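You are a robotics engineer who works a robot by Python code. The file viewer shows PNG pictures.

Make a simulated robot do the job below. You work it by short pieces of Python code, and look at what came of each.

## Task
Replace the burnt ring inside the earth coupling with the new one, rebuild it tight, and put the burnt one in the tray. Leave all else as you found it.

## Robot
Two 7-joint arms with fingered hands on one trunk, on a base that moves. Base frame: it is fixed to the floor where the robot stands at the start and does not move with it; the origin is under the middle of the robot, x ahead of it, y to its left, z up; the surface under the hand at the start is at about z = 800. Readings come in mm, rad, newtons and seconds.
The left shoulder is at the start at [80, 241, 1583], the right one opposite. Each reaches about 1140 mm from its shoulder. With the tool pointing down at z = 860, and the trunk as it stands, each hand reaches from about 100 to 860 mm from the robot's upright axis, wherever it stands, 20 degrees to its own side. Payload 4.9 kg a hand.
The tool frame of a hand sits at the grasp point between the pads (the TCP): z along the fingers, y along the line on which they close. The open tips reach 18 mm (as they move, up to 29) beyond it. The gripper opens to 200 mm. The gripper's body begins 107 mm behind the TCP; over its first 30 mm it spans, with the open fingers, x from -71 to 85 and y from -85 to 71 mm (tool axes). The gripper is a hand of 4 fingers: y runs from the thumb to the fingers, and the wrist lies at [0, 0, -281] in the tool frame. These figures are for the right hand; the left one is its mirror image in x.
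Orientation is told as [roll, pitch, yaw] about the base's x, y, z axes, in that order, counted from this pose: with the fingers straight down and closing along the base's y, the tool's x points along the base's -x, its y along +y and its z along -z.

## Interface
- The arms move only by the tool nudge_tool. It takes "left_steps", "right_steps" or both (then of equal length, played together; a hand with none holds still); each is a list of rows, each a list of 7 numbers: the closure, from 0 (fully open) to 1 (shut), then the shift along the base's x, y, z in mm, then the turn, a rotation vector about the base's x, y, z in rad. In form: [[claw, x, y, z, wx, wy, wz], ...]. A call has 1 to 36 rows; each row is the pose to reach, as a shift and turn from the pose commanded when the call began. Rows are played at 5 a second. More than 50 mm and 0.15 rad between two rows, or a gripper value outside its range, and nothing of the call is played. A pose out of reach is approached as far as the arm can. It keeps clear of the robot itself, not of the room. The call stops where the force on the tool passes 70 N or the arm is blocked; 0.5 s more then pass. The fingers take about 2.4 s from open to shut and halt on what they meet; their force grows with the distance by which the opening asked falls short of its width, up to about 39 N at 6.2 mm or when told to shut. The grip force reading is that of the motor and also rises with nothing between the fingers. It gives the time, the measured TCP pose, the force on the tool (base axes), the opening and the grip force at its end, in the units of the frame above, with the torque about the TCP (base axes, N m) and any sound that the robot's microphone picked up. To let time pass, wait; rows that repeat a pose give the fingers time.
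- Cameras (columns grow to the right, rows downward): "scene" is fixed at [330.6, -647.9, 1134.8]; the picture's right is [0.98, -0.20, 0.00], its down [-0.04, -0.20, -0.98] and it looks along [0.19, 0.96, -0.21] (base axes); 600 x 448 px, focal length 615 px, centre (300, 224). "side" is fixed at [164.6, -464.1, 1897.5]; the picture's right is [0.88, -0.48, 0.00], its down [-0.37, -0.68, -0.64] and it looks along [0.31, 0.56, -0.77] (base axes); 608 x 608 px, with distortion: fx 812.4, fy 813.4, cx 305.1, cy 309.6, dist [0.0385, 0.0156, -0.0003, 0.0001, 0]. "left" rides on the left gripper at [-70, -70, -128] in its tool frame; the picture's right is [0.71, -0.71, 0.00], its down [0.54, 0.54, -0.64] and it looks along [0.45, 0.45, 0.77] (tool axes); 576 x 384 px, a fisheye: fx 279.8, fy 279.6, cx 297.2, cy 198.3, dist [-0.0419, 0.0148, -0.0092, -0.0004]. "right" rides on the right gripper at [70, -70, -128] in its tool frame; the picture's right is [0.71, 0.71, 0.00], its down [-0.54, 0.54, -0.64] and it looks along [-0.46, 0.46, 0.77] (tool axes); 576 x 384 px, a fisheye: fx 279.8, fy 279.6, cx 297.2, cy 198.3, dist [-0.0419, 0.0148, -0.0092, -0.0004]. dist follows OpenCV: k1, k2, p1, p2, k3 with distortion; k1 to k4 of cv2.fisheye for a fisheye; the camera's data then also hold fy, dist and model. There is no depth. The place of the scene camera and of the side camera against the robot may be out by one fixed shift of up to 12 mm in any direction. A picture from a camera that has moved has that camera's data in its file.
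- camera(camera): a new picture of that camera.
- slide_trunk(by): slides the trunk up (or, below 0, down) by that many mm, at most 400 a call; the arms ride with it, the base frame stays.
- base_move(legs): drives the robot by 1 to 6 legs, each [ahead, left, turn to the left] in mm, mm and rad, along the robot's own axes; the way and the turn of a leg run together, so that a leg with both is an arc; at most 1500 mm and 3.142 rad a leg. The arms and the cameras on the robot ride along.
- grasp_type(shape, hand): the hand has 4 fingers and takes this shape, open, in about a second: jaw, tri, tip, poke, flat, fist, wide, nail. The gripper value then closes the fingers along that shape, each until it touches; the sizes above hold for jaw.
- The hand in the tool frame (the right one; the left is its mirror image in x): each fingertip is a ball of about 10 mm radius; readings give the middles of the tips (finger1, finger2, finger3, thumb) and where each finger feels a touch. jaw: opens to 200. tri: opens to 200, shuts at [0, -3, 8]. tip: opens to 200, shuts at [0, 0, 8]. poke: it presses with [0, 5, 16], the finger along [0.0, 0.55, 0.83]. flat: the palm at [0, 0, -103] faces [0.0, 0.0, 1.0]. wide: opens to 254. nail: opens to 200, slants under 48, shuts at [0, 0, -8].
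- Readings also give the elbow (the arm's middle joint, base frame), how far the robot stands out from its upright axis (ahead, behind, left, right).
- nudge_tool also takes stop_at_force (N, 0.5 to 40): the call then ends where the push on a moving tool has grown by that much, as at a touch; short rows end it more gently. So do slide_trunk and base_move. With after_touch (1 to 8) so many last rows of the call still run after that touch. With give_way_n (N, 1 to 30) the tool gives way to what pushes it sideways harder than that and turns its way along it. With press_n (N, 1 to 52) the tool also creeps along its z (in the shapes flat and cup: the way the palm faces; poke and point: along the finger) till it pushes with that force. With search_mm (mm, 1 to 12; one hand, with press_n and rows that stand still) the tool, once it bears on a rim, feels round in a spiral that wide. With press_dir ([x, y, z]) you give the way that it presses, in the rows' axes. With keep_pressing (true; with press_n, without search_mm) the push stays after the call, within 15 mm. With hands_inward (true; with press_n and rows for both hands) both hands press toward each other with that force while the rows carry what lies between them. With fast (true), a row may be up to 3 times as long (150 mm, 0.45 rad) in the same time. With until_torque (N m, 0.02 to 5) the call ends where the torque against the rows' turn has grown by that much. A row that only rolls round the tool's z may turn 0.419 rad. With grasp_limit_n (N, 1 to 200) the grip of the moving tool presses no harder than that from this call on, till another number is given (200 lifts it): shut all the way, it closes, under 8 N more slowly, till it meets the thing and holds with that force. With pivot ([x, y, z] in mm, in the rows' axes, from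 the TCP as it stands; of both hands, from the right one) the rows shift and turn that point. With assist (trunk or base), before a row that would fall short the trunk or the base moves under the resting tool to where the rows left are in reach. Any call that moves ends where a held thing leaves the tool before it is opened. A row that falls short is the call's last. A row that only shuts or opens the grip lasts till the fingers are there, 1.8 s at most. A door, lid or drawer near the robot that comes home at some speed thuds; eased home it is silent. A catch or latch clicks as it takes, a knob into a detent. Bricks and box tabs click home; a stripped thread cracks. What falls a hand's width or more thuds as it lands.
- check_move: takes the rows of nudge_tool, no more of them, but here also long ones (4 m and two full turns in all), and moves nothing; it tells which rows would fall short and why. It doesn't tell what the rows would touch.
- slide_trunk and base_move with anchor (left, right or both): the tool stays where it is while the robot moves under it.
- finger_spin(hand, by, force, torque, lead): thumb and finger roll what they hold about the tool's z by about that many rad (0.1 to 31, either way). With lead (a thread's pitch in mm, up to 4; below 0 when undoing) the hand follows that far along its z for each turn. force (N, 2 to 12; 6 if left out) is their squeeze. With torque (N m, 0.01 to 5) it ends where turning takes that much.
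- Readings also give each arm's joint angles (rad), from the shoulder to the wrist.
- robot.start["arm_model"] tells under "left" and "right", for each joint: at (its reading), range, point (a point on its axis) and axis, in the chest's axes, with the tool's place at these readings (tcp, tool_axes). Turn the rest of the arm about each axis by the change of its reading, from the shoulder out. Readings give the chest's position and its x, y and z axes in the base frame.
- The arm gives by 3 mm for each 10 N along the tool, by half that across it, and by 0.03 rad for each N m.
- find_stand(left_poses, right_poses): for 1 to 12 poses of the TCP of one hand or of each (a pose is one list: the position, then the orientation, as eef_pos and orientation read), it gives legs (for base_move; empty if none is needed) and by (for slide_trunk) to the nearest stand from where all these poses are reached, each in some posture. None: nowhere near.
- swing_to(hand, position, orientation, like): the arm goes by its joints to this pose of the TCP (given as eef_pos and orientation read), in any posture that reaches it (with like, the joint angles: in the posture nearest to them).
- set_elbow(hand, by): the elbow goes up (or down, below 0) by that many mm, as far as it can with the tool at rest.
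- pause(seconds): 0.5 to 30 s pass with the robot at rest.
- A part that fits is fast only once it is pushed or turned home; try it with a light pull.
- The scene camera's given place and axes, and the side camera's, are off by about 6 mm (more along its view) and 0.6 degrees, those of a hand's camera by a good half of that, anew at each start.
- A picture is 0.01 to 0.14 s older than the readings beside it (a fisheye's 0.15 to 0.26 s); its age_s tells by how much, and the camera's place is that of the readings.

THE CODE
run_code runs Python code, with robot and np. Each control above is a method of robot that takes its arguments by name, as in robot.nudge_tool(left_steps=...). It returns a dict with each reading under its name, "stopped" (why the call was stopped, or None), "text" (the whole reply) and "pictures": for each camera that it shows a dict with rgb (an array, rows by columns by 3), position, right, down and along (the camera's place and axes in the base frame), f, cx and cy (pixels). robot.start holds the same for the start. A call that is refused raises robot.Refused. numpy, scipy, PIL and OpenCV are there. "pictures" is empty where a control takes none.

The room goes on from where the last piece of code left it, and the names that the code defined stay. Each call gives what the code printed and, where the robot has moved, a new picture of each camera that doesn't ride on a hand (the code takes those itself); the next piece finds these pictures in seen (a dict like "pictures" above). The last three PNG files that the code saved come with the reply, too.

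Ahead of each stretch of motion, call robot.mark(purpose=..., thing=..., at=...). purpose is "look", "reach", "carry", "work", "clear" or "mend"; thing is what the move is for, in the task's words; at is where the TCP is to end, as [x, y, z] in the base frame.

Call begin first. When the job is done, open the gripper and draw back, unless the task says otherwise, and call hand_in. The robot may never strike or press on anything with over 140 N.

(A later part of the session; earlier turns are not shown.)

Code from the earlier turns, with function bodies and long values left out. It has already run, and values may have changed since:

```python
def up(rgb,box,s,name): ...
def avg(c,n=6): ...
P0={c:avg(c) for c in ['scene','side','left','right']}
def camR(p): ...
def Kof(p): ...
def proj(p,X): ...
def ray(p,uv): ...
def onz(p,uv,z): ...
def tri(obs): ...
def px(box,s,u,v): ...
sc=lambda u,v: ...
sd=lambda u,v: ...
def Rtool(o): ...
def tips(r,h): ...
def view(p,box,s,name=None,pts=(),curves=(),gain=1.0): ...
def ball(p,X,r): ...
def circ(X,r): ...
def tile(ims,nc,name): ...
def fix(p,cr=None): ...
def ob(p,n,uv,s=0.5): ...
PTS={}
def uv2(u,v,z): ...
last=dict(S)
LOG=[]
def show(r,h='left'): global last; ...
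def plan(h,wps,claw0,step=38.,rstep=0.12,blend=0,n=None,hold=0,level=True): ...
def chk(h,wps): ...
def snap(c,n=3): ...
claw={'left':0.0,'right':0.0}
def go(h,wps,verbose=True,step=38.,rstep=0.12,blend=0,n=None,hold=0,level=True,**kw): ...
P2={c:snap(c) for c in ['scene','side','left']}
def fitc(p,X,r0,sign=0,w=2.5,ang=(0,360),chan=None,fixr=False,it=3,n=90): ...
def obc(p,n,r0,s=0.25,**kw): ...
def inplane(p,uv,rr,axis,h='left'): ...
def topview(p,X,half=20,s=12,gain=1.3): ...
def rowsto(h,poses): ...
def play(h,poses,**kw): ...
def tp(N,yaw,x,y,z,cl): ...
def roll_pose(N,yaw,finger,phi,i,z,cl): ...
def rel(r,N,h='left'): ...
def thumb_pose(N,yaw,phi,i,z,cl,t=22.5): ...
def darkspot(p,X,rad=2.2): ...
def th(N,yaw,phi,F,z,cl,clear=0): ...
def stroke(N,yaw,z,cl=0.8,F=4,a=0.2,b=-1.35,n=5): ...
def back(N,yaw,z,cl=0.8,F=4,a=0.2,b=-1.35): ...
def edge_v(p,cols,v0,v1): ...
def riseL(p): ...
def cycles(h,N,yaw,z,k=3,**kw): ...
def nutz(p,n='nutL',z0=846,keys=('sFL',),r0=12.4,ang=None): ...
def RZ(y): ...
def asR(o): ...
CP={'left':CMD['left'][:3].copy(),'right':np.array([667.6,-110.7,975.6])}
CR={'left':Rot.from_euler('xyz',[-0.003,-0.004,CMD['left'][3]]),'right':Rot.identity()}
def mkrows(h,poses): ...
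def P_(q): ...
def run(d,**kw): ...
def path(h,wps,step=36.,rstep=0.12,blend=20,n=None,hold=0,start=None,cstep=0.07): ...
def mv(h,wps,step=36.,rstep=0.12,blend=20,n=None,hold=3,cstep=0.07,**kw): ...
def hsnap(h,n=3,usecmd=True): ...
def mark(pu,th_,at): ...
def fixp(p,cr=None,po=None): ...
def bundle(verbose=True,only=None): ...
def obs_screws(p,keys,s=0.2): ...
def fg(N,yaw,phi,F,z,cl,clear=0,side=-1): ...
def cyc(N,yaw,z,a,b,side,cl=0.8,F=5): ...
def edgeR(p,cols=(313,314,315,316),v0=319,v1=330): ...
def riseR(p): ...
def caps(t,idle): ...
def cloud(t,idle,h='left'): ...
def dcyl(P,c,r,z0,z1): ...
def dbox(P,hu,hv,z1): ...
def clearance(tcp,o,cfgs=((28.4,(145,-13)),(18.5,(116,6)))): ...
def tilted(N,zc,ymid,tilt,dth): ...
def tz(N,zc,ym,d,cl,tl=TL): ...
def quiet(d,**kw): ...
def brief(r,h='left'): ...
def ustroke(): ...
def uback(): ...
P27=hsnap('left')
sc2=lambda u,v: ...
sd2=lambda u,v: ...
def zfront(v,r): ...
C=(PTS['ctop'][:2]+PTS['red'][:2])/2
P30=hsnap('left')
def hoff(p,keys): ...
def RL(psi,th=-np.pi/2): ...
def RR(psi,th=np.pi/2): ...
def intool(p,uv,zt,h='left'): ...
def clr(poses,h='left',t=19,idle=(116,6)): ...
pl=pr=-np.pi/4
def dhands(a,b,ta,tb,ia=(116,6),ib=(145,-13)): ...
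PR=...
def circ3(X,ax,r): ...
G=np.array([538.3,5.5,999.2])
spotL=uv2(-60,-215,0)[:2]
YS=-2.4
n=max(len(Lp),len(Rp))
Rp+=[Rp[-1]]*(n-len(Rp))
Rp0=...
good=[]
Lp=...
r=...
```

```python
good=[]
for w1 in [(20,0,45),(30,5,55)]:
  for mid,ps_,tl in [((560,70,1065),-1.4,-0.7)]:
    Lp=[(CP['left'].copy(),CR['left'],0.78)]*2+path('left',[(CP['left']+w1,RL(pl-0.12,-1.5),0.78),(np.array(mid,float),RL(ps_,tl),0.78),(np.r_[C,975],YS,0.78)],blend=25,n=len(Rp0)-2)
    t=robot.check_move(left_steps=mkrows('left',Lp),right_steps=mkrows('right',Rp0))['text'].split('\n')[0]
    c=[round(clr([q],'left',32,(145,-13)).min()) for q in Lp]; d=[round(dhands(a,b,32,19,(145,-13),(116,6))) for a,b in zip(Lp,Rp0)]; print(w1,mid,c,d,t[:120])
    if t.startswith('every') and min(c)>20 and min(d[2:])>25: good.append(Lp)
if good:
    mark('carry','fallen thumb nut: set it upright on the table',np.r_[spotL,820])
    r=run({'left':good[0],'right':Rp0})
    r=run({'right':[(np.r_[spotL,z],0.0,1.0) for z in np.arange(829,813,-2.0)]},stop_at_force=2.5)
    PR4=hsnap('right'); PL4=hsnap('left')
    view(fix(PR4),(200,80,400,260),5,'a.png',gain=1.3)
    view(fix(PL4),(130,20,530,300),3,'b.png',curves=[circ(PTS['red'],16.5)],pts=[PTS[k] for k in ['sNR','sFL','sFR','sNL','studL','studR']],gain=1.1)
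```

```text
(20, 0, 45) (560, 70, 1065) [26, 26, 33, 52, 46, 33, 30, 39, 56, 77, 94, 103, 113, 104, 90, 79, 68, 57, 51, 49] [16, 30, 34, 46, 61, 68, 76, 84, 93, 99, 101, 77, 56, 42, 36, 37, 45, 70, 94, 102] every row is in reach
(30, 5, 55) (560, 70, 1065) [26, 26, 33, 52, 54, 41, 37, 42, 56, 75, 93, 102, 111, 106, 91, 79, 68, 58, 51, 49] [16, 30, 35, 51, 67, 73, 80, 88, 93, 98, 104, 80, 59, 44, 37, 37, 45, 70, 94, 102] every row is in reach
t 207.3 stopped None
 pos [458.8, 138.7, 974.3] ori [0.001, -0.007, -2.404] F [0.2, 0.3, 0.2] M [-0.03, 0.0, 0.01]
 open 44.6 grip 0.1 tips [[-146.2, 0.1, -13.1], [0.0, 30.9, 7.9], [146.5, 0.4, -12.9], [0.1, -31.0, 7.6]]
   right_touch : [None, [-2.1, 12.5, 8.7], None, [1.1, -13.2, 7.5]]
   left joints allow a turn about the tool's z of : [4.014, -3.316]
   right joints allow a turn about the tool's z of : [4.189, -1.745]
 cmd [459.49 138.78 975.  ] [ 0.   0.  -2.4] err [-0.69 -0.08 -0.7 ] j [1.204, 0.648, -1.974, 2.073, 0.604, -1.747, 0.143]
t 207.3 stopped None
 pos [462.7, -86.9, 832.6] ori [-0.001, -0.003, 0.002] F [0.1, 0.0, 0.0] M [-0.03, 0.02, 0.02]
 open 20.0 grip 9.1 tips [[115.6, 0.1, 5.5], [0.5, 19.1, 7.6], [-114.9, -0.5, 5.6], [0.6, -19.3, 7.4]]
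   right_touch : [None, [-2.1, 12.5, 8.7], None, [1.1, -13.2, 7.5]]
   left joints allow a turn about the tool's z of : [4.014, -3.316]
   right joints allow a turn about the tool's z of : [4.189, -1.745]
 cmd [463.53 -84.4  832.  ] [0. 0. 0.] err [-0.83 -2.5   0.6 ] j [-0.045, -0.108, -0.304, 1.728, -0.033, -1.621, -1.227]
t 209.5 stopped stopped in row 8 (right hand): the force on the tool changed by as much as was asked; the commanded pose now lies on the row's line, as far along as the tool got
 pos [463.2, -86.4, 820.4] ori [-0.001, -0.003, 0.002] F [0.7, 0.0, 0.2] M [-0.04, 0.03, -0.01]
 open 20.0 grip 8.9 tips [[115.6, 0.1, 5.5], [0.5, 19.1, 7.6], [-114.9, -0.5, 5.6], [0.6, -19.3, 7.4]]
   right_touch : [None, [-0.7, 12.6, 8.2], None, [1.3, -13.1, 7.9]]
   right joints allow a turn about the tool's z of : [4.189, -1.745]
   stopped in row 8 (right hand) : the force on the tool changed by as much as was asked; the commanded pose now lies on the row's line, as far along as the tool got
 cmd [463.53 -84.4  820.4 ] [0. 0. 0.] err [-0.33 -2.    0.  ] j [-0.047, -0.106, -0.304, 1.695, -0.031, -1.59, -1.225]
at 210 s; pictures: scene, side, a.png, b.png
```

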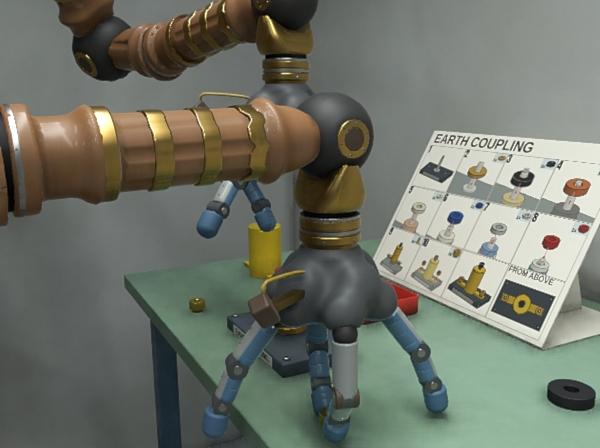

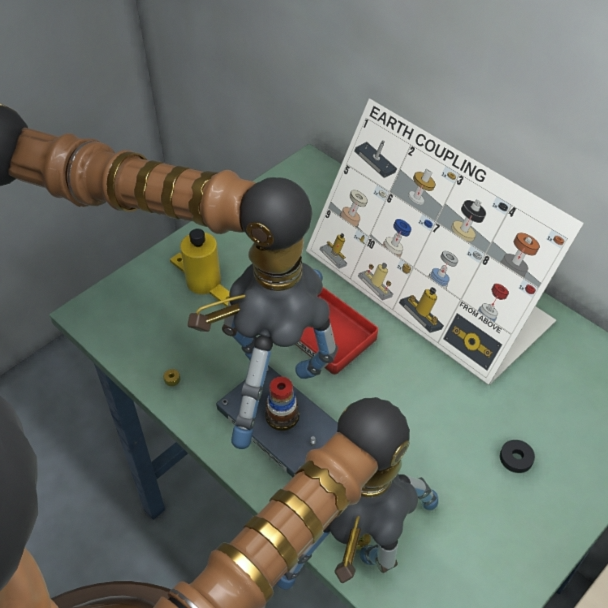

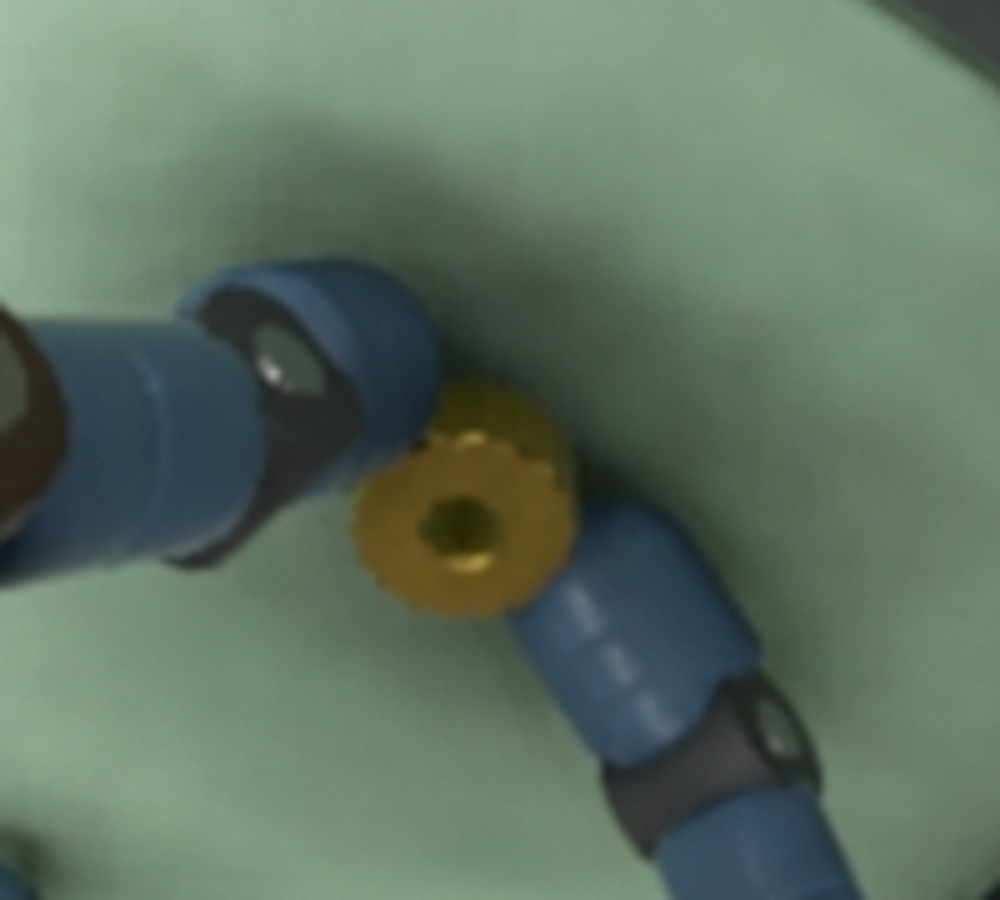

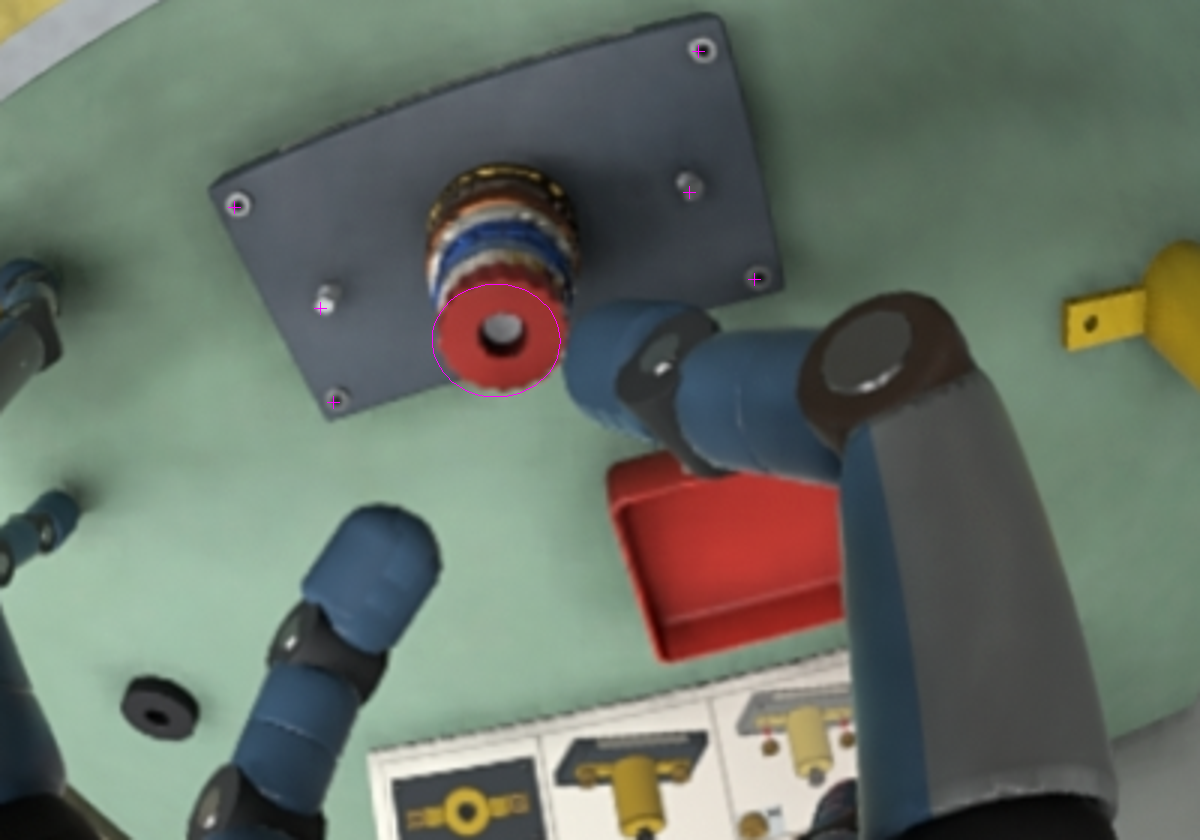

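```python
mark('clear','thumb nut',np.r_[spotL,880])
r=quiet({'right':[(np.r_[spotL,819.8],0.0,1.0),(np.r_[spotL,819.8],0.0,0.8)]}); brief(r,'right')
NEW=PTS['new'][:2].copy(); YNEW=0.3
mark('reach','new ring',np.r_[NEW,820])
r=mv('right',[(np.r_[spotL,880],0.0,0.75),(np.r_[NEW,890],YNEW,0.3)],blend=30)
r=show(robot.grasp_type(shape='jaw',hand='right'),'right'); claw['right']=0.0
obs_screws(PL4,['sFL','sFR','sNL','sNR'])
obc(PL4,'red',16.4,s=.2,sign=-1,chan=[1,-.5,-.5],w=3,ang=(-70,110),fixr=True)
obs_screws(P30,['sFL','sNL']); obc(P30,'red',16.4,s=.4,sign=-1,chan=[1,-.5,-.5],w=3)
bundle(only=['red','new','ctop','studL','studR','sNL','sNR','sFL','sFR'])
PR5=hsnap('right'); Q5=snap('scene',6); S5=snap('side',6)
view(fix(PR5),(130,20,530,300),3,'b.png',curves=[circ(PTS['new'],24.3),circ(PTS['new'],8.7)],gain=1.3)
```

```text
t 211.2 None pos [463.2, -85.7, 820.6] Fm None F [-0.4, 0.0, 0.1] M [-0.03, -0.02, 0.03] op 38.2 touch None {}
15 rows
t 214.4 stopped None
 pos [740.6, -85.7, 889.3] ori [-0.001, 0.0, 0.299] F [1.1, -0.6, 0.7] M [-0.01, -0.04, -0.03]
 open 138.1 grip 0.1 tips [[146.1, -0.7, -13.3], [-0.4, 78.4, 8.3], [-146.2, 0.9, -13.1], [-0.2, -79.0, 7.4]]
   left_mean force : [-0.16, -0.12, -0.34]
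   right_mean force : [0.1, -0.47, -0.15]
   right joints allow a turn about the tool's z of : [4.887, -1.571]
 cmd [740.56 -84.92 890.  ] [0.  0.  0.3] err [ 0.04 -0.78 -0.7 ] j [-0.068, 0.539, -0.293, 1.037, 0.147, -1.553, -1.548]
t 215.3 stopped None
 pos [740.5, -85.7, 889.3] ori [-0.001, 0.0, 0.299] F [0.3, 0.1, -0.2] M [-0.01, -0.02, -0.03]
 open 195.3 grip 0.1 tips [[110.9, 0.3, 6.5], [-0.1, 108.8, 8.1], [-110.8, -0.4, 7.5], [-0.2, -109.6, 8.0]]
sFL [-0.72  1.53] -49
sFR [-1.05  1.47] -60
sNL [-0.7   1.47] -106
sNR [-0.93  1.29] -105
red [457.28 139.9  907.98] 16.4 0.12 45
sFL [1.   1.87] -68
sNL [1.36 2.  ] -47
red [460.52 140.46 907.98] 16.45 0.25 90
scene [-3.89 -3.9  -1.66] [-0.86 -8.95  8.99] sd [2.03 1.71 1.88 1.91 2.23 2.56]
side [ 0.86 -1.79 -0.77] [-1.14  1.06 -0.94] sd [3.62 3.79 2.   3.04 2.9  1.76]
left [ 0.4  -0.13  0.98] [-3.29  5.95 -1.85] sd [0.49 0.65 0.76 2.11 1.76 1.84]
right [ 1.88 -0.28  4.11] [-1.38  2.12 -2.97] sd [1.39 1.17 1.37 3.77 3.93 3.34]
ctop [459.03 138.89 914.9 ] sd [0.42 0.48 0.87] res [0.3, 0.4]
new [740.4  -84.88 813.47] sd [0.99 1.03 0.64] res [0.1, 0.2, 0.3]
red [459.02 138.94 907.19] sd [0.36 0.36 0.76] res [0.7, 0.2, 0.1, 0.1]
sFL [477.36 231.88 822.83] sd [0.39 0.41 0.71] res [0.2, 0.1, 0.1, 0.0, 0.2, 0.1, 0.1, 0.0, 0.1, 0.1]
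sFR [524.88  70.87 822.75] sd [0.41 0.43 0.7 ] res [0.9, 0.3, 0.1, 0.2, 0.1, 0.1, 0.2, 0.1, 0.1, 0.2, 0.1]
sNL [393.15 207.04 822.73] sd [0.39 0.42 0.72] res [0.4, 0.4, 0.1, 0.0, 0.1, 0.1]
sNR [440.68  46.13 822.76] sd [0.41 0.41 0.7 ] res [0.7, 0.1, 0.1, 0.1, 0.1, 0.1]
studL [440.15 202.3  836.73] sd [0.45 0.47 0.74] res [0.5, 0.1]
studR [477.79  75.84 836.77] sd [0.42 0.55 0.73] res [0.3, 0.7, 0.3]
pose offs [[-0.4, 0.0, 0.3], [0.2, 0.3, 0.2], [0.2, -0.6, -0.6], [0.6, 0.3, 0.4], [0.2, -0.2, -0.5], [0.7, 0.7, -1.1], [0.8, 0.2, -0.5], [-0.2, 2.0, 0.1], [-0.5, 0.3, 0.4], [-0.6, -0.1, 0.5], [-0.1, 0.5, 0.1], [-0.3, 0.5, -1.0], [1.2, -0.8, 0.1], [-1.0, -1.8, 0.2]]
at 215 s; pictures: scene, side, b.png
```

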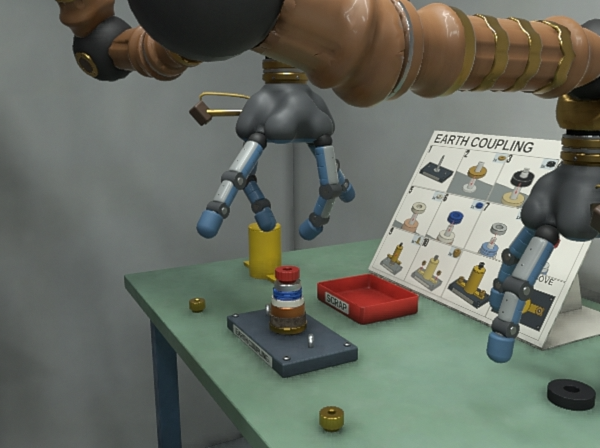

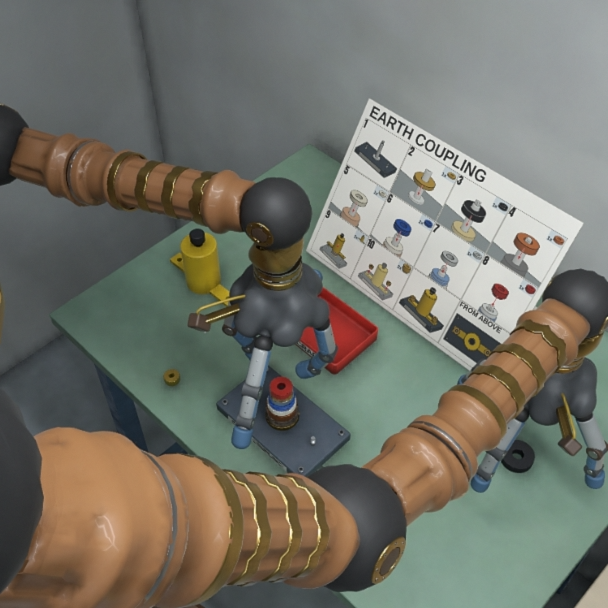

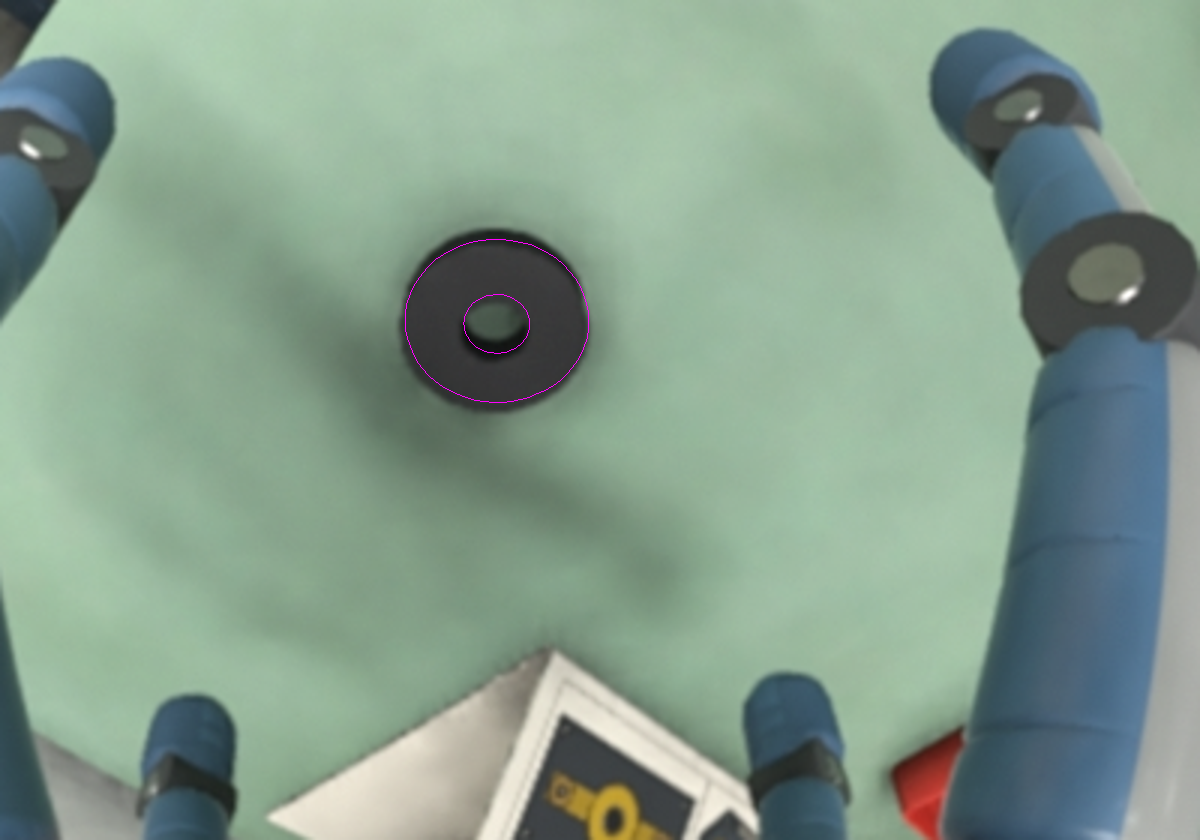

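```python
C=PTS['red'][:2].copy(); NR=PTS['studR'][:2].copy(); NL=PTS['studL'][:2].copy()
mark('reach','red nut of the stack',np.r_[C,910.5])
r=robot.grasp_type(shape='jaw',hand='left'); claw['left']=0.0
Ya=-4.3; Cc=C+np.array([-0.6,0.4])
ps=path('left',[(np.r_[Cc,935],-3.9,0.74),(np.r_[Cc,910.5],Ya,0.76)],blend=15,hold=3,cstep=0.06)
r=run({'left':ps})
PA=hsnap('left')
view(fix(PA),(130,20,530,330),3,'b.png',curves=[circ(PTS['red'],16.5)],pts=[PTS[k] for k in ['sNR','sFL','sFR','sNL','studL','studR']],gain=1.1)
print(fitc(PA,PTS['red'],16.4,sign=-1,chan=[1,-.5,-.5],w=3), fitc(PA,PTS['red'],6.5,sign=1,chan=[1,0,0],w=2.5))
```

```text
t 220.6 stopped None
 pos [457.7, 138.0, 910.5] ori [-0.002, -0.003, 1.977] F [-0.4, 0.1, 0.3] M [-0.01, -0.01, 0.0]
 open 48.8 grip 0.1 tips [[-33.4, 0.5, 8.6], [-0.1, 34.7, 7.9], [32.8, -0.2, 7.8], [-0.2, -33.7, 7.5]]
   left_mean force : [0.06, 0.01, -0.24]
   right_mean force : [0.23, -0.38, -0.15]
   left joints allow a turn about the tool's z of : [2.094, -5.236]
 cmd [458.42 139.34 910.5 ] [0.   0.   1.98] err [-0.72 -1.34  0.  ] j [0.846, 1.087, -2.225, 1.957, 0.833, -1.244, -1.33]
(array([459.84, 140.85, 907.19]), np.float64(16.476750518920888), np.float64(0.2900674149507747), 90) (array([459.66, 139.58, 907.19]), np.float64(5.578363138443091), np.float64(0.24334666019844242), 89)
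at 221 s; pictures: scene, side, b.png
```

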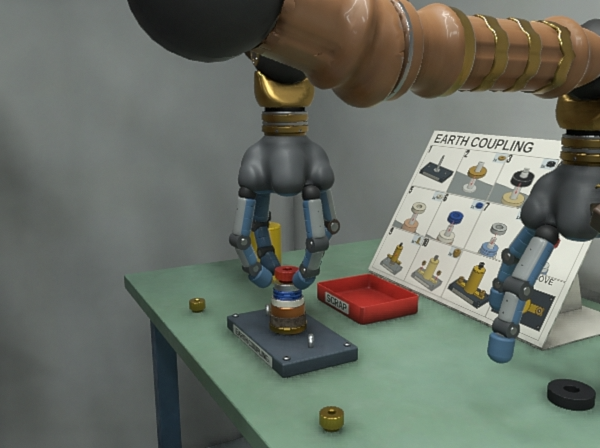

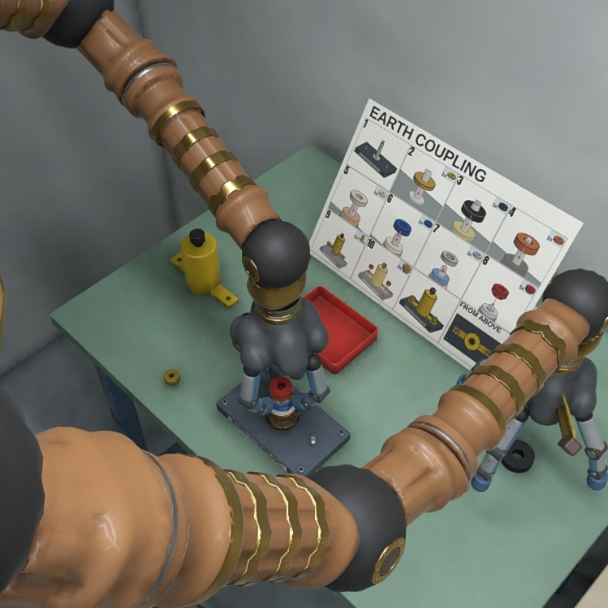

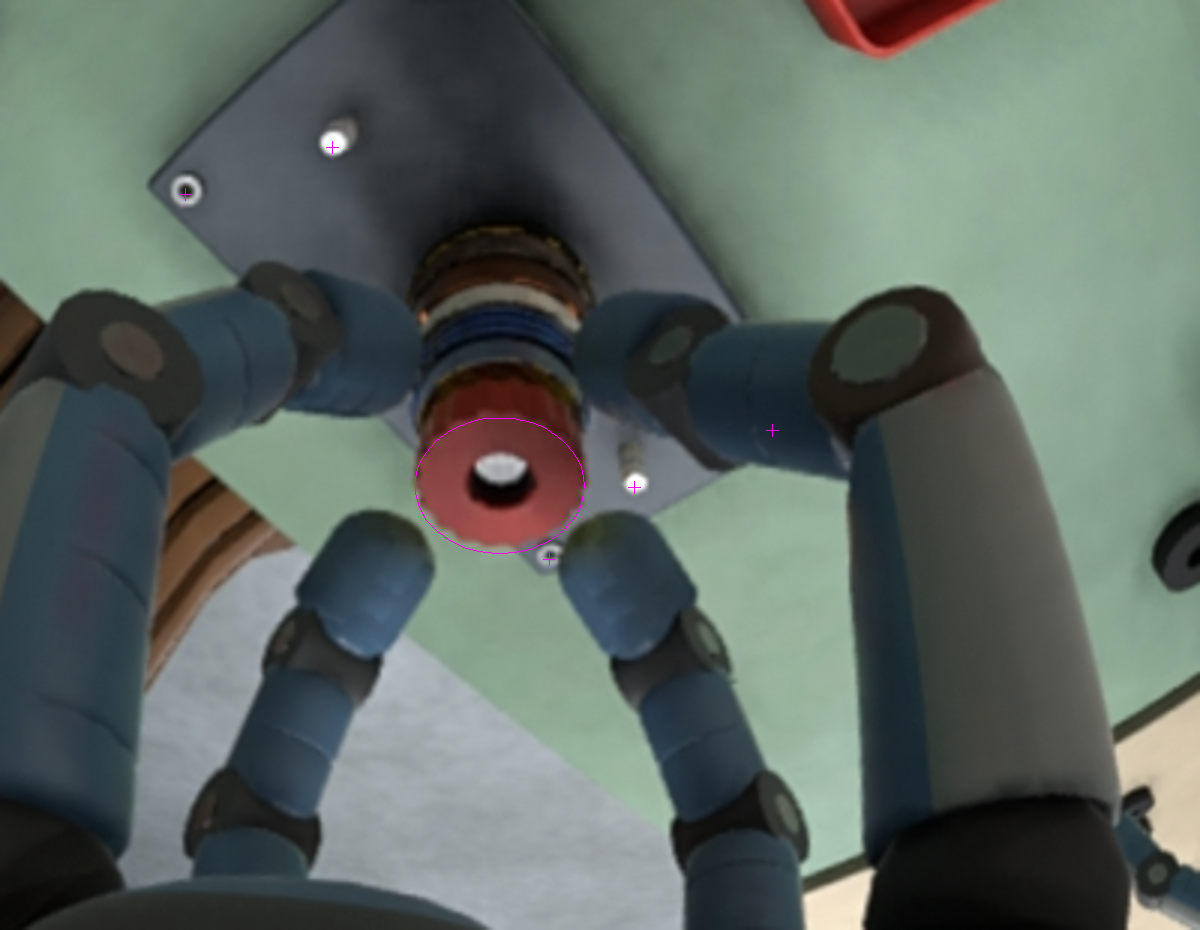

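```python
print([ (l['t'],l['left_elbow']) for l in LOG[-12:]]); print(last['stands out'])
tile([view(fix(p),(0,0,576,384),1,gain=1.3) for p in (P2['left'],P27,P30,PL4,PR,PA)],2,'a.png')
view(fix(P27),(0,0,576,384),2,'b.png',gain=1.3)
view(fix(P2['left']),(0,100,300,384),4,'c.png',gain=1.5)
```

```text
[(194.0, [144.9, 293.1, 1140.4]), (196.8, [144.9, 293.1, 1140.4]), (199.6, [144.9, 293.1, 1140.4]), (200.3, [144.9, 293.1, 1140.4]), (202.2, [144.9, 293.1, 1140.4]), (207.3, [207.4, 471.2, 1216.5]), (207.3, [207.4, 471.2, 1216.5]), (209.5, [207.4, 471.2, 1216.5]), (211.2, [208.6, 464.1, 1219.5]), (214.4, [206.7, 469.0, 1218.1]), (215.3, [206.7, 469.0, 1218.1]), (220.6, [357.5, 508.3, 1353.1])]
[859.0, 300.0, 586.0, 323.0]
at 221 s; pictures: a.png, b.png, c.png
```

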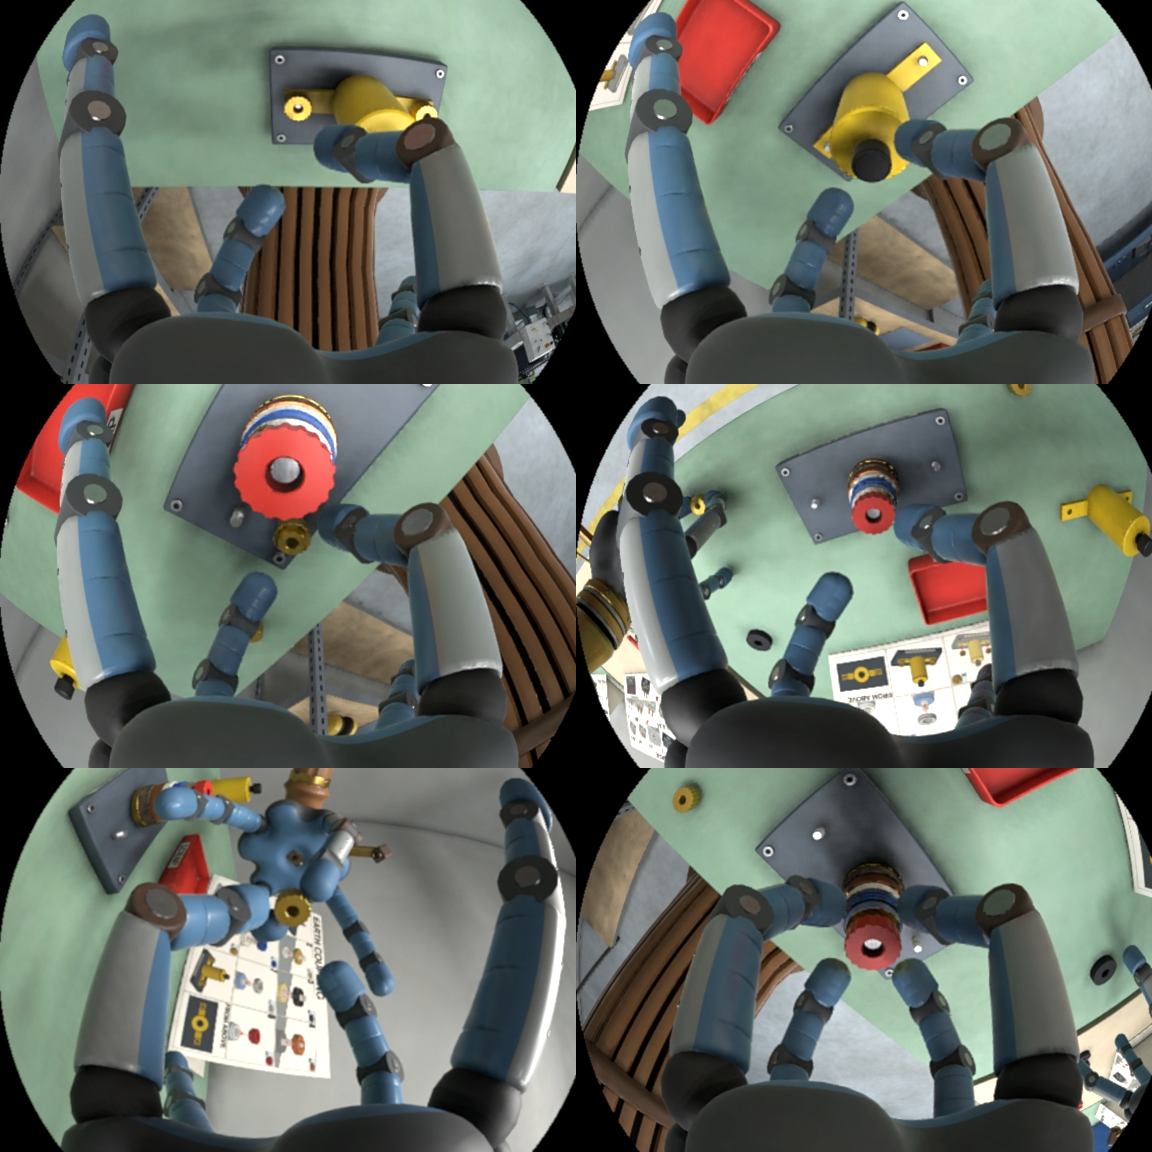

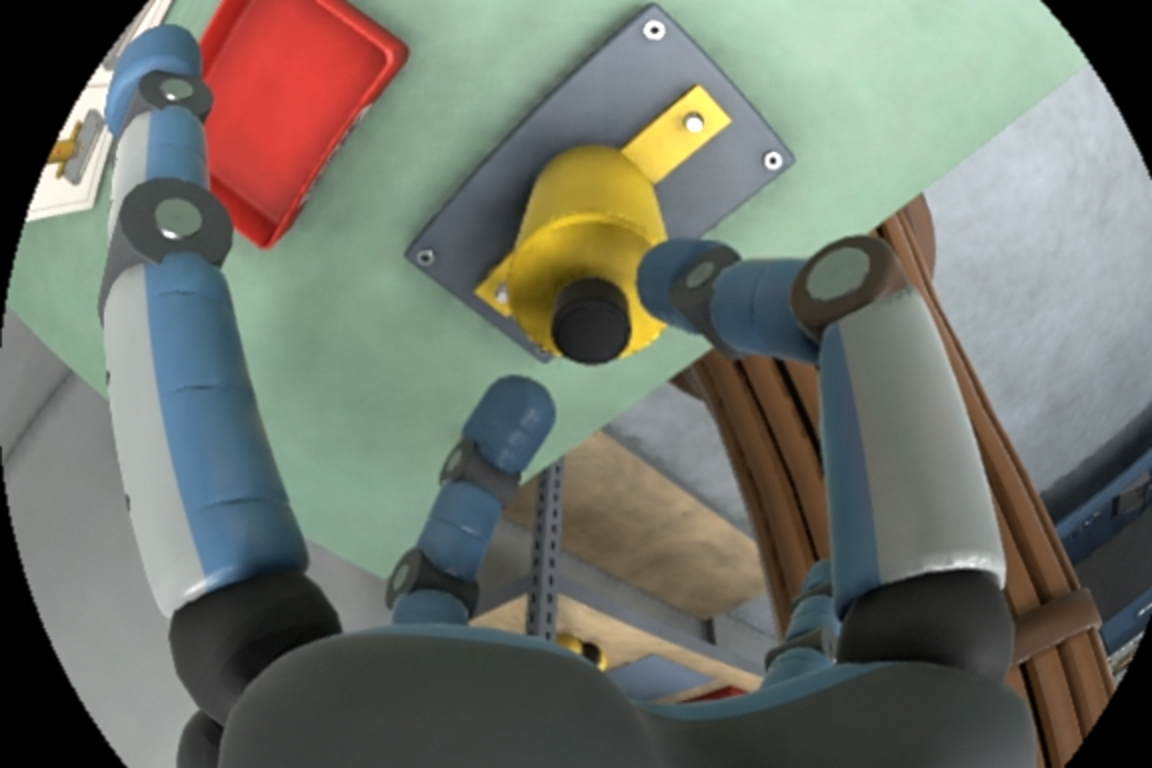

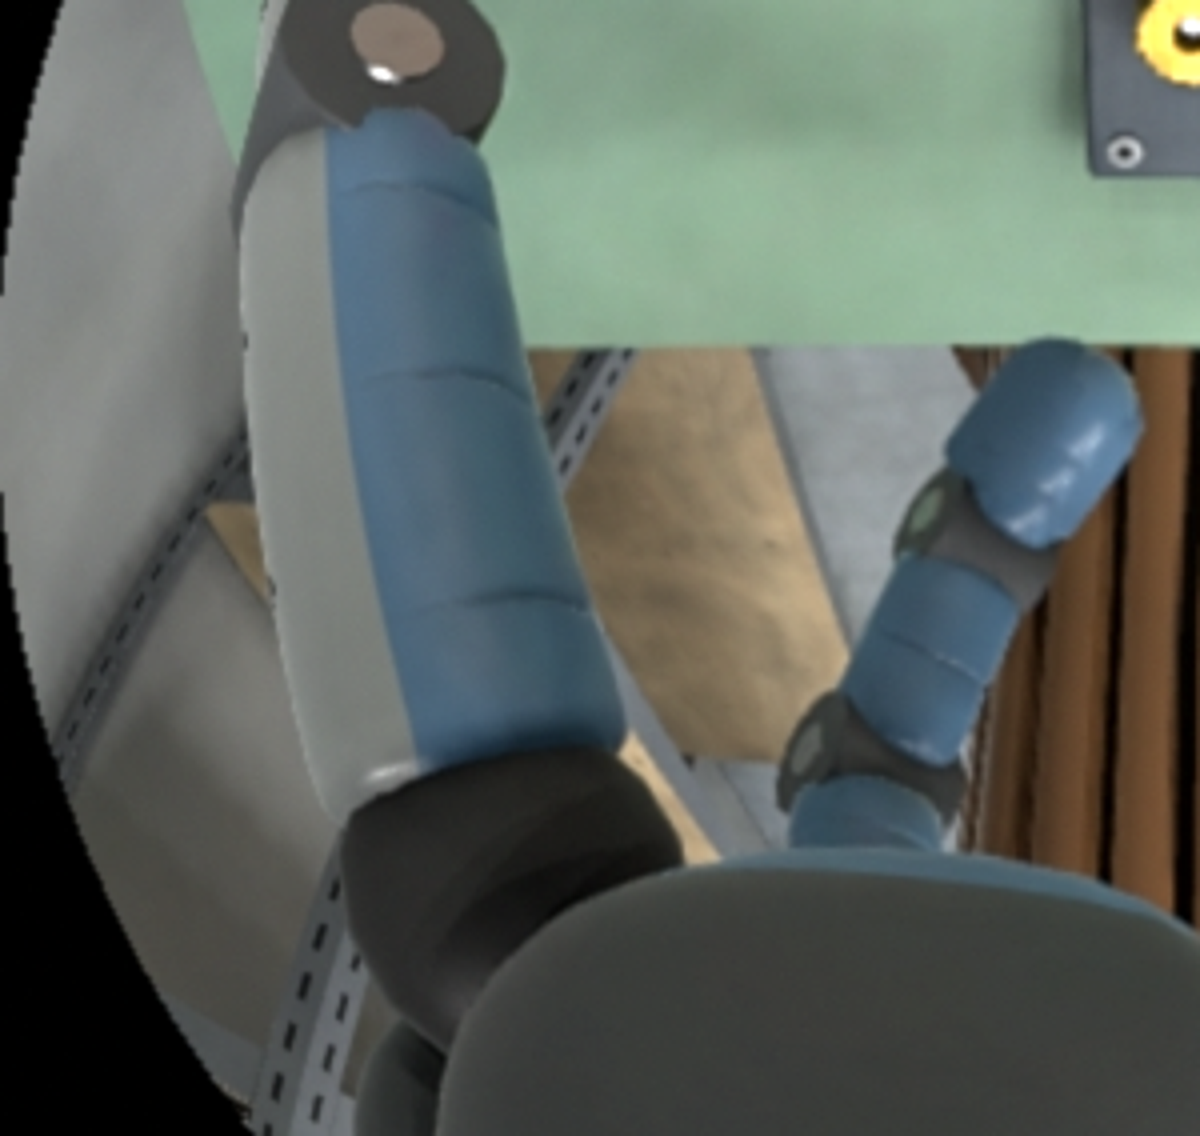

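```python
A=[];b=[]
for p,uv in [(P27,(274,260)),(P2['left'],px((0,100),4,580,410)),(P2['left'],px((0,100),4,315,1040)),(P30,(317,280)),(P0['left'],(419,260))]:
    F=fix(p); d=ray(F,uv)[:2]; d/=np.linalg.norm(d); n=np.array([-d[1],d[0]]); A.append(n); b.append(n@F['position'][:2])
x,res_,_,_=np.linalg.lstsq(np.array(A),np.array(b),rcond=None); print('post',x,np.array(A)@x-b)
print('wall', [onz(fix(P0['left']),uv,0) for uv in [(158,168),(142,192)]])
```

```text
post [-162.68  574.2 ] [-0.56  0.88  0.73 -0.38 -0.69]
wall [array([ 671.14, 1412.75,    0.  ]), array([ 674.51, 1649.97,    0.  ])]
at 221 s; pictures: none, as the robot has not moved
```

```python
def spinrows(h,segs):
    """segs: list of (claw, dz, dyaw) relative to the commanded pose; pure rolls, unwrapped"""
    return [[float(c),0.,0.,float(dz),0.,0.,float(dy)] for c,dz,dy in segs]
def roll(h,segs,**kw):
    r=robot.nudge_tool(**{h+'_steps':spinrows(h,segs)},**kw); global last; last=r; LOG.append({k:v for k,v in r.items() if k!='pictures'})
    c,dz,dy=segs[-1]; claw[h]=c
    if r['stopped'] is None and 'press_n' not in kw: CP[h]=CP[h]+[0,0,dz]; CR[h]=RZ(dy)*CR[h]
    else:
        y=r[h+'_orientation'][2]; CR[h]=RZ(y); CP[h]=np.r_[CP[h][:2],r[h+'_eef_pos'][2]]
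    brief(r,h); print('   yaw',r[h+'_orientation'][2],'grip',r[h+'_finger_force'],'tips',r[h+'_fingertips'],'room',r.get(h+" joints allow a turn about the tool's z of"),[ (k,r[k]) for k in r if any(w in k for w in('sound','heard','click','press','torque'))]); return r
def ramp(total,step=0.36):
    n=int(np.ceil(abs(total)/step))+2; v=np.ones(n); v[0]=v[-1]=0.4; v[1]=v[-2]=0.8; return np.cumsum(v)/v.sum()
def center(r,h='left'):
    t=np.array(r[h+'_fingertips']); return np.array([(t[0,0]+t[2,0])/2,(t[1,1]+t[3,1])/2])
Cc=C+np.array([0.2,1.0])
r=run({'left':[(np.r_[Cc,910.3],Ya,0.78)]+[(np.r_[Cc,910.3],Ya,1.0)]*7},grasp_limit_n=6); print(center(r))
PB=hsnap('left'); QB=snap('scene',6); RB=r
mark('work','red nut: unscrew',np.r_[C,914])
f=ramp(4.8)
r=roll('left',[(1.0,0,0)]+[(1.0,1.0*x,4.8*x) for x in f]+[(1.0,1.0,4.8)]*3,grasp_limit_n=10); print(center(r))
PC=hsnap('left'); QC=snap('scene',6)
tile([view(fix(p),(262,255,312,305),11,gain=1.2) for p in (Q5,QB,QC)]+[view(fix(p),(250,130,345,225),6,gain=1.2) for p in (PA,PB,PC)],3,'a.png')
```

```text
t 222.9 stopped None
 pos [458.7, 139.0, 909.0] ori [-0.002, -0.003, 1.977] F [-0.1, 0.7, -0.7] M [-0.02, 0.01, -0.01]
 open 31.1 grip 5.7 tips [[-23.7, 0.1, 7.6], [0.6, 24.0, 8.4], [24.3, 0.1, 6.7], [-0.4, -24.0, 8.0]]
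   left_mean force : [0.03, 0.03, 0.24]
   left_touch : [[-17.2, -0.9, 7.5], [1.3, 17.5, 8.2], [16.9, 0.8, 6.8], [-1.0, -15.9, 7.5]]
   right_mean force : [-0.11, -0.21, -0.07]
   left joints allow a turn about the tool's z of : [2.094, -5.236]
 cmd [459.22 139.94 910.3 ] [0.   0.   1.98] err [-0.52 -0.94 -1.3 ] j [0.846, 1.087, -2.225, 1.953, 0.833, -1.243, -1.33]
[0.3 0. ]
t 227.1 None pos [459.2, 139.1, 909.2] Fm [-0.56, 0.63, 1.17] F [-0.6, 0.1, 2.3] M [-0.04, 0.01, -0.05] op 30.3 touch [[-16.2, 1.2, 7.0], [-0.1, 17.2, 7.3], [17.0, -1.6, 6.2], [0.9, -16.7, 7.3]] {}
   yaw 0.494 grip 9.9 tips [[-22.3, -1.0, 6.6], [1.5, 23.7, 6.9], [24.3, 0.1, 6.7], [-0.4, -24.0, 8.0]] room [6.283, -0.349] []
[ 1.   -0.15]
at 227 s; pictures: scene, side, a.png
```

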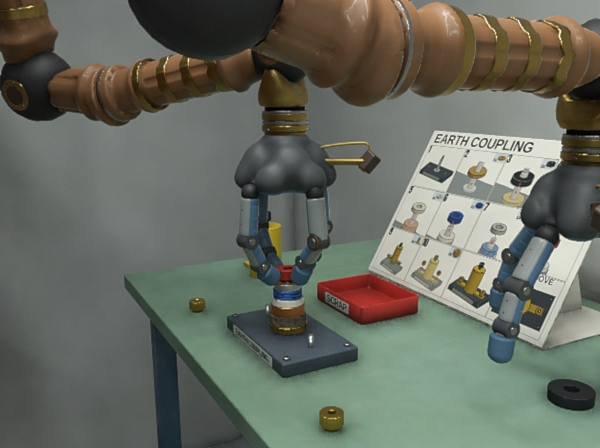

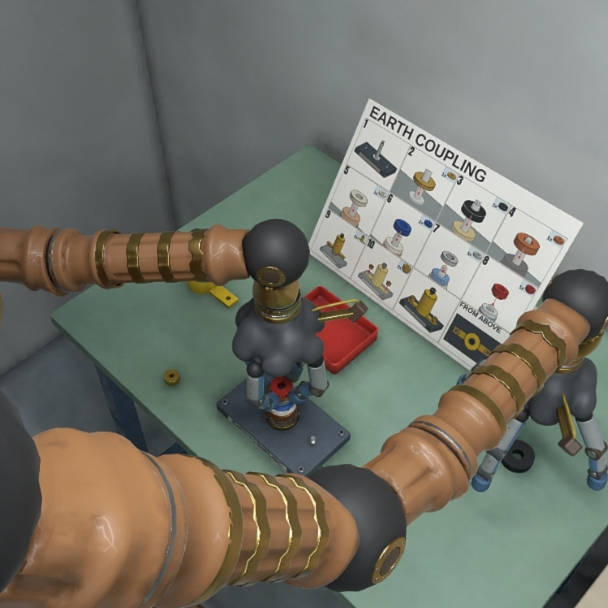

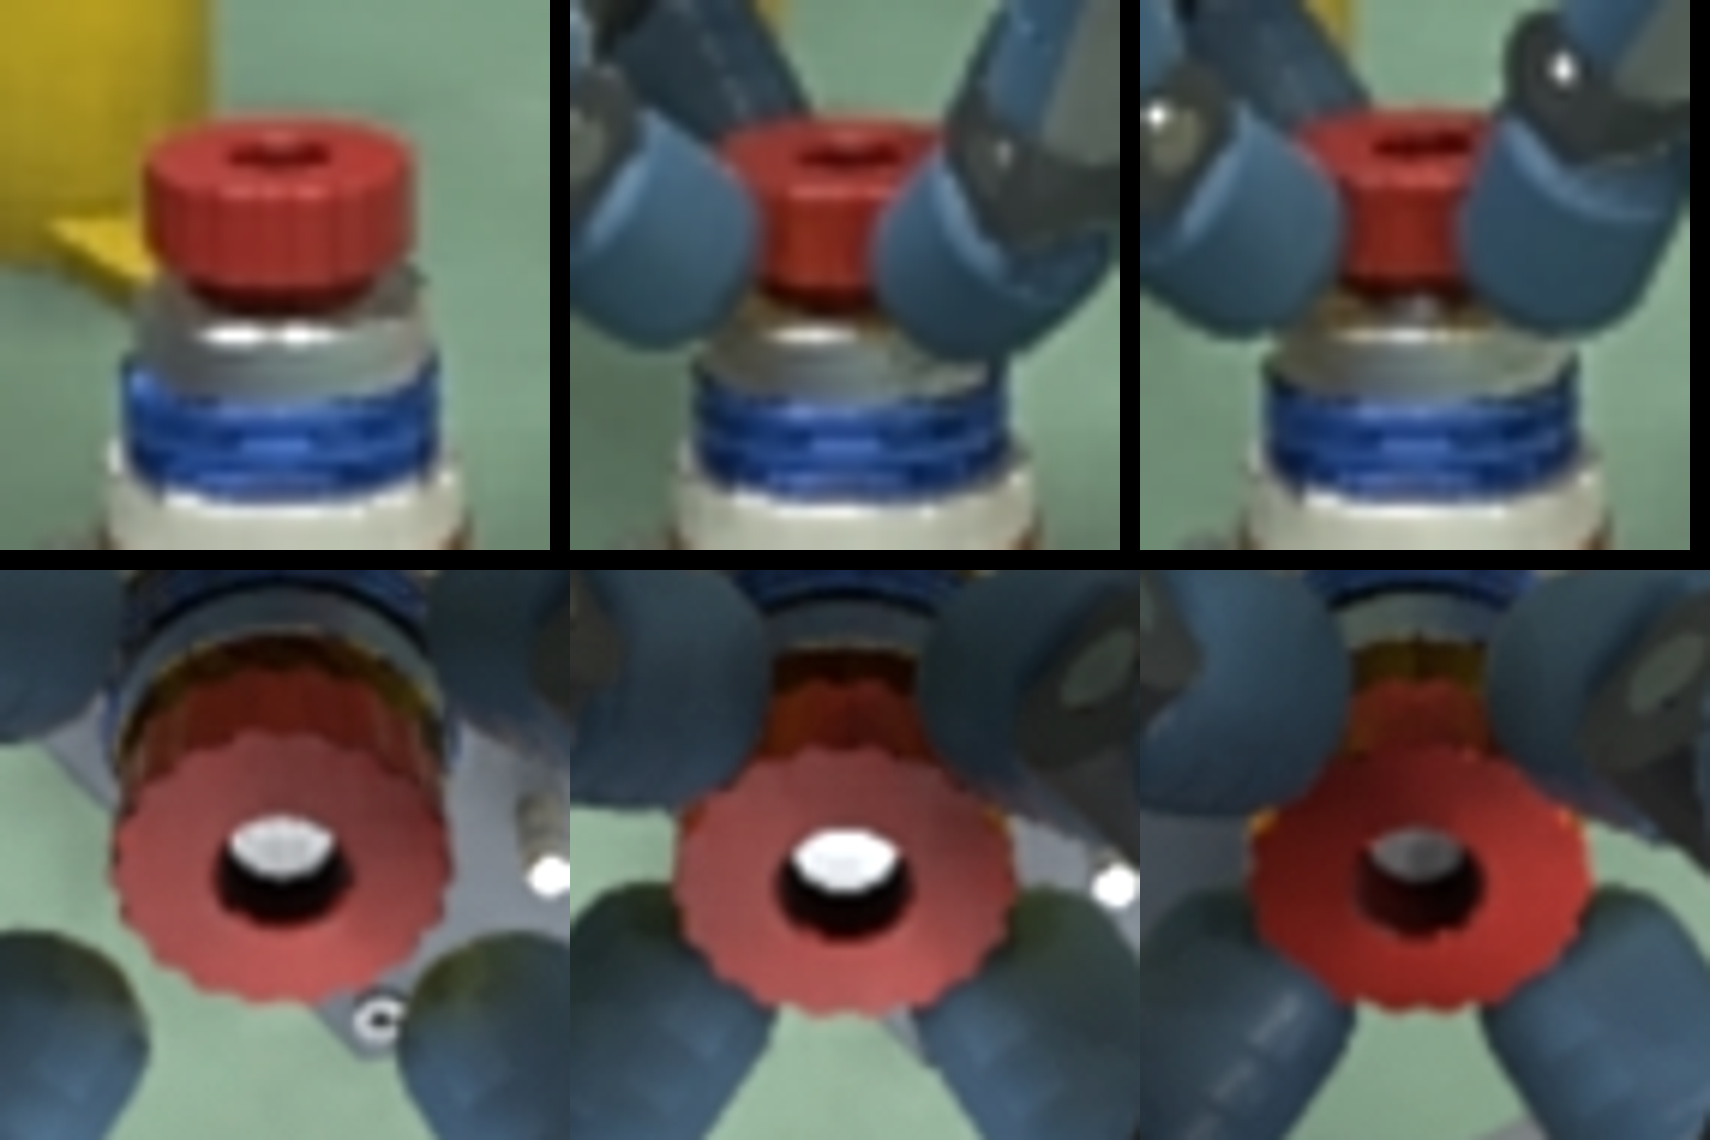

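```python
print(intool(PB,px((250,130),6,275,313),2.5))
def rewind(h,ang,dz=0,op=0.76):
    f=ramp(ang,0.39); return roll(h,[(op,0,0)]+[(op,dz*x,ang*x) for x in f])
def ustroke(h,ang,dz,pull=0):
    f=ramp(ang); return roll(h,[(1.0,0,0)]*2+[(1.0,dz*x+pull*max(0,(x-0.7)/0.3),ang*x) for x in f]+[(1.0,dz+pull,ang)]*3,grasp_limit_n=8)
r=rewind('left',-4.8,0.3)
r=ustroke('left',4.8,1.35)
r=rewind('left',-4.8,0)
r=ustroke('left',4.8,1.35,2.5)
QC=snap('scene',6); PC=hsnap('left')
tile([view(fix(p),(262,250,312,305),11,gain=1.2) for p in (Q5,QC)]+[view(fix(PC),(250,130,345,225),6,gain=1.2)],3,'a.png')
```

```text
[-0.82 -1.26  2.5 ]
t 231.6 None pos [458.9, 139.3, 909.6] Fm None F [-0.2, 0.7, -0.8] M [0.0, -0.02, 0.0] op 49.0 touch None {}
   yaw 1.973 grip 0.1 tips [[-33.8, 1.1, 7.9], [0.1, 33.8, 8.8], [33.4, -0.4, 7.9], [0.3, -34.3, 7.3]] room [2.094, -5.236] []
t 236.9 None pos [460.5, 138.7, 912.3] Fm [-0.15, -2.51, -0.13] F [0.4, -2.3, 0.1] M [-0.05, 0.01, -0.02] op 29.7 touch [[-17.5, -0.2, 7.1], [1.0, 16.9, 7.3], [16.7, 1.7, 8.6], [-1.0, -15.2, 8.7]] {}
   yaw 0.494 grip 8.1 tips [[-24.1, 1.0, 6.6], [1.0, 25.2, 7.4], [24.7, -0.5, 8.1], [-0.7, -21.8, 8.3]] room [6.283, -0.349] []
t 241.4 None pos [459.5, 140.6, 911.8] Fm None F [0.9, -0.5, -0.6] M [-0.01, 0.01, -0.01] op 48.7 touch None {}
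   yaw 1.977 grip 0.1 tips [[-32.9, -0.2, 6.1], [-0.1, 32.7, 7.8], [33.8, -0.2, 7.8], [-0.6, -34.8, 7.9]] room [2.094, -5.236] []
t 246.4 None pos [460.5, 138.6, 915.3] Fm [0.15, -1.34, -7.19] F [0.0, -2.2, -6.8] M [0.02, -0.01, -0.05] op 28.8 touch [[-16.2, -0.7, 8.2], [-0.8, 16.8, 7.7], [17.5, -0.9, 7.7], [2.1, -17.0, 8.0]] {}
   yaw 0.494 grip 8.1 tips [[-22.9, -0.2, 7.1], [0.4, 23.8, 8.5], [24.2, -0.6, 8.3], [-0.2, -23.8, 8.4]] room [6.283, -0.349] []
at 246 s; pictures: scene, side, a.png
```

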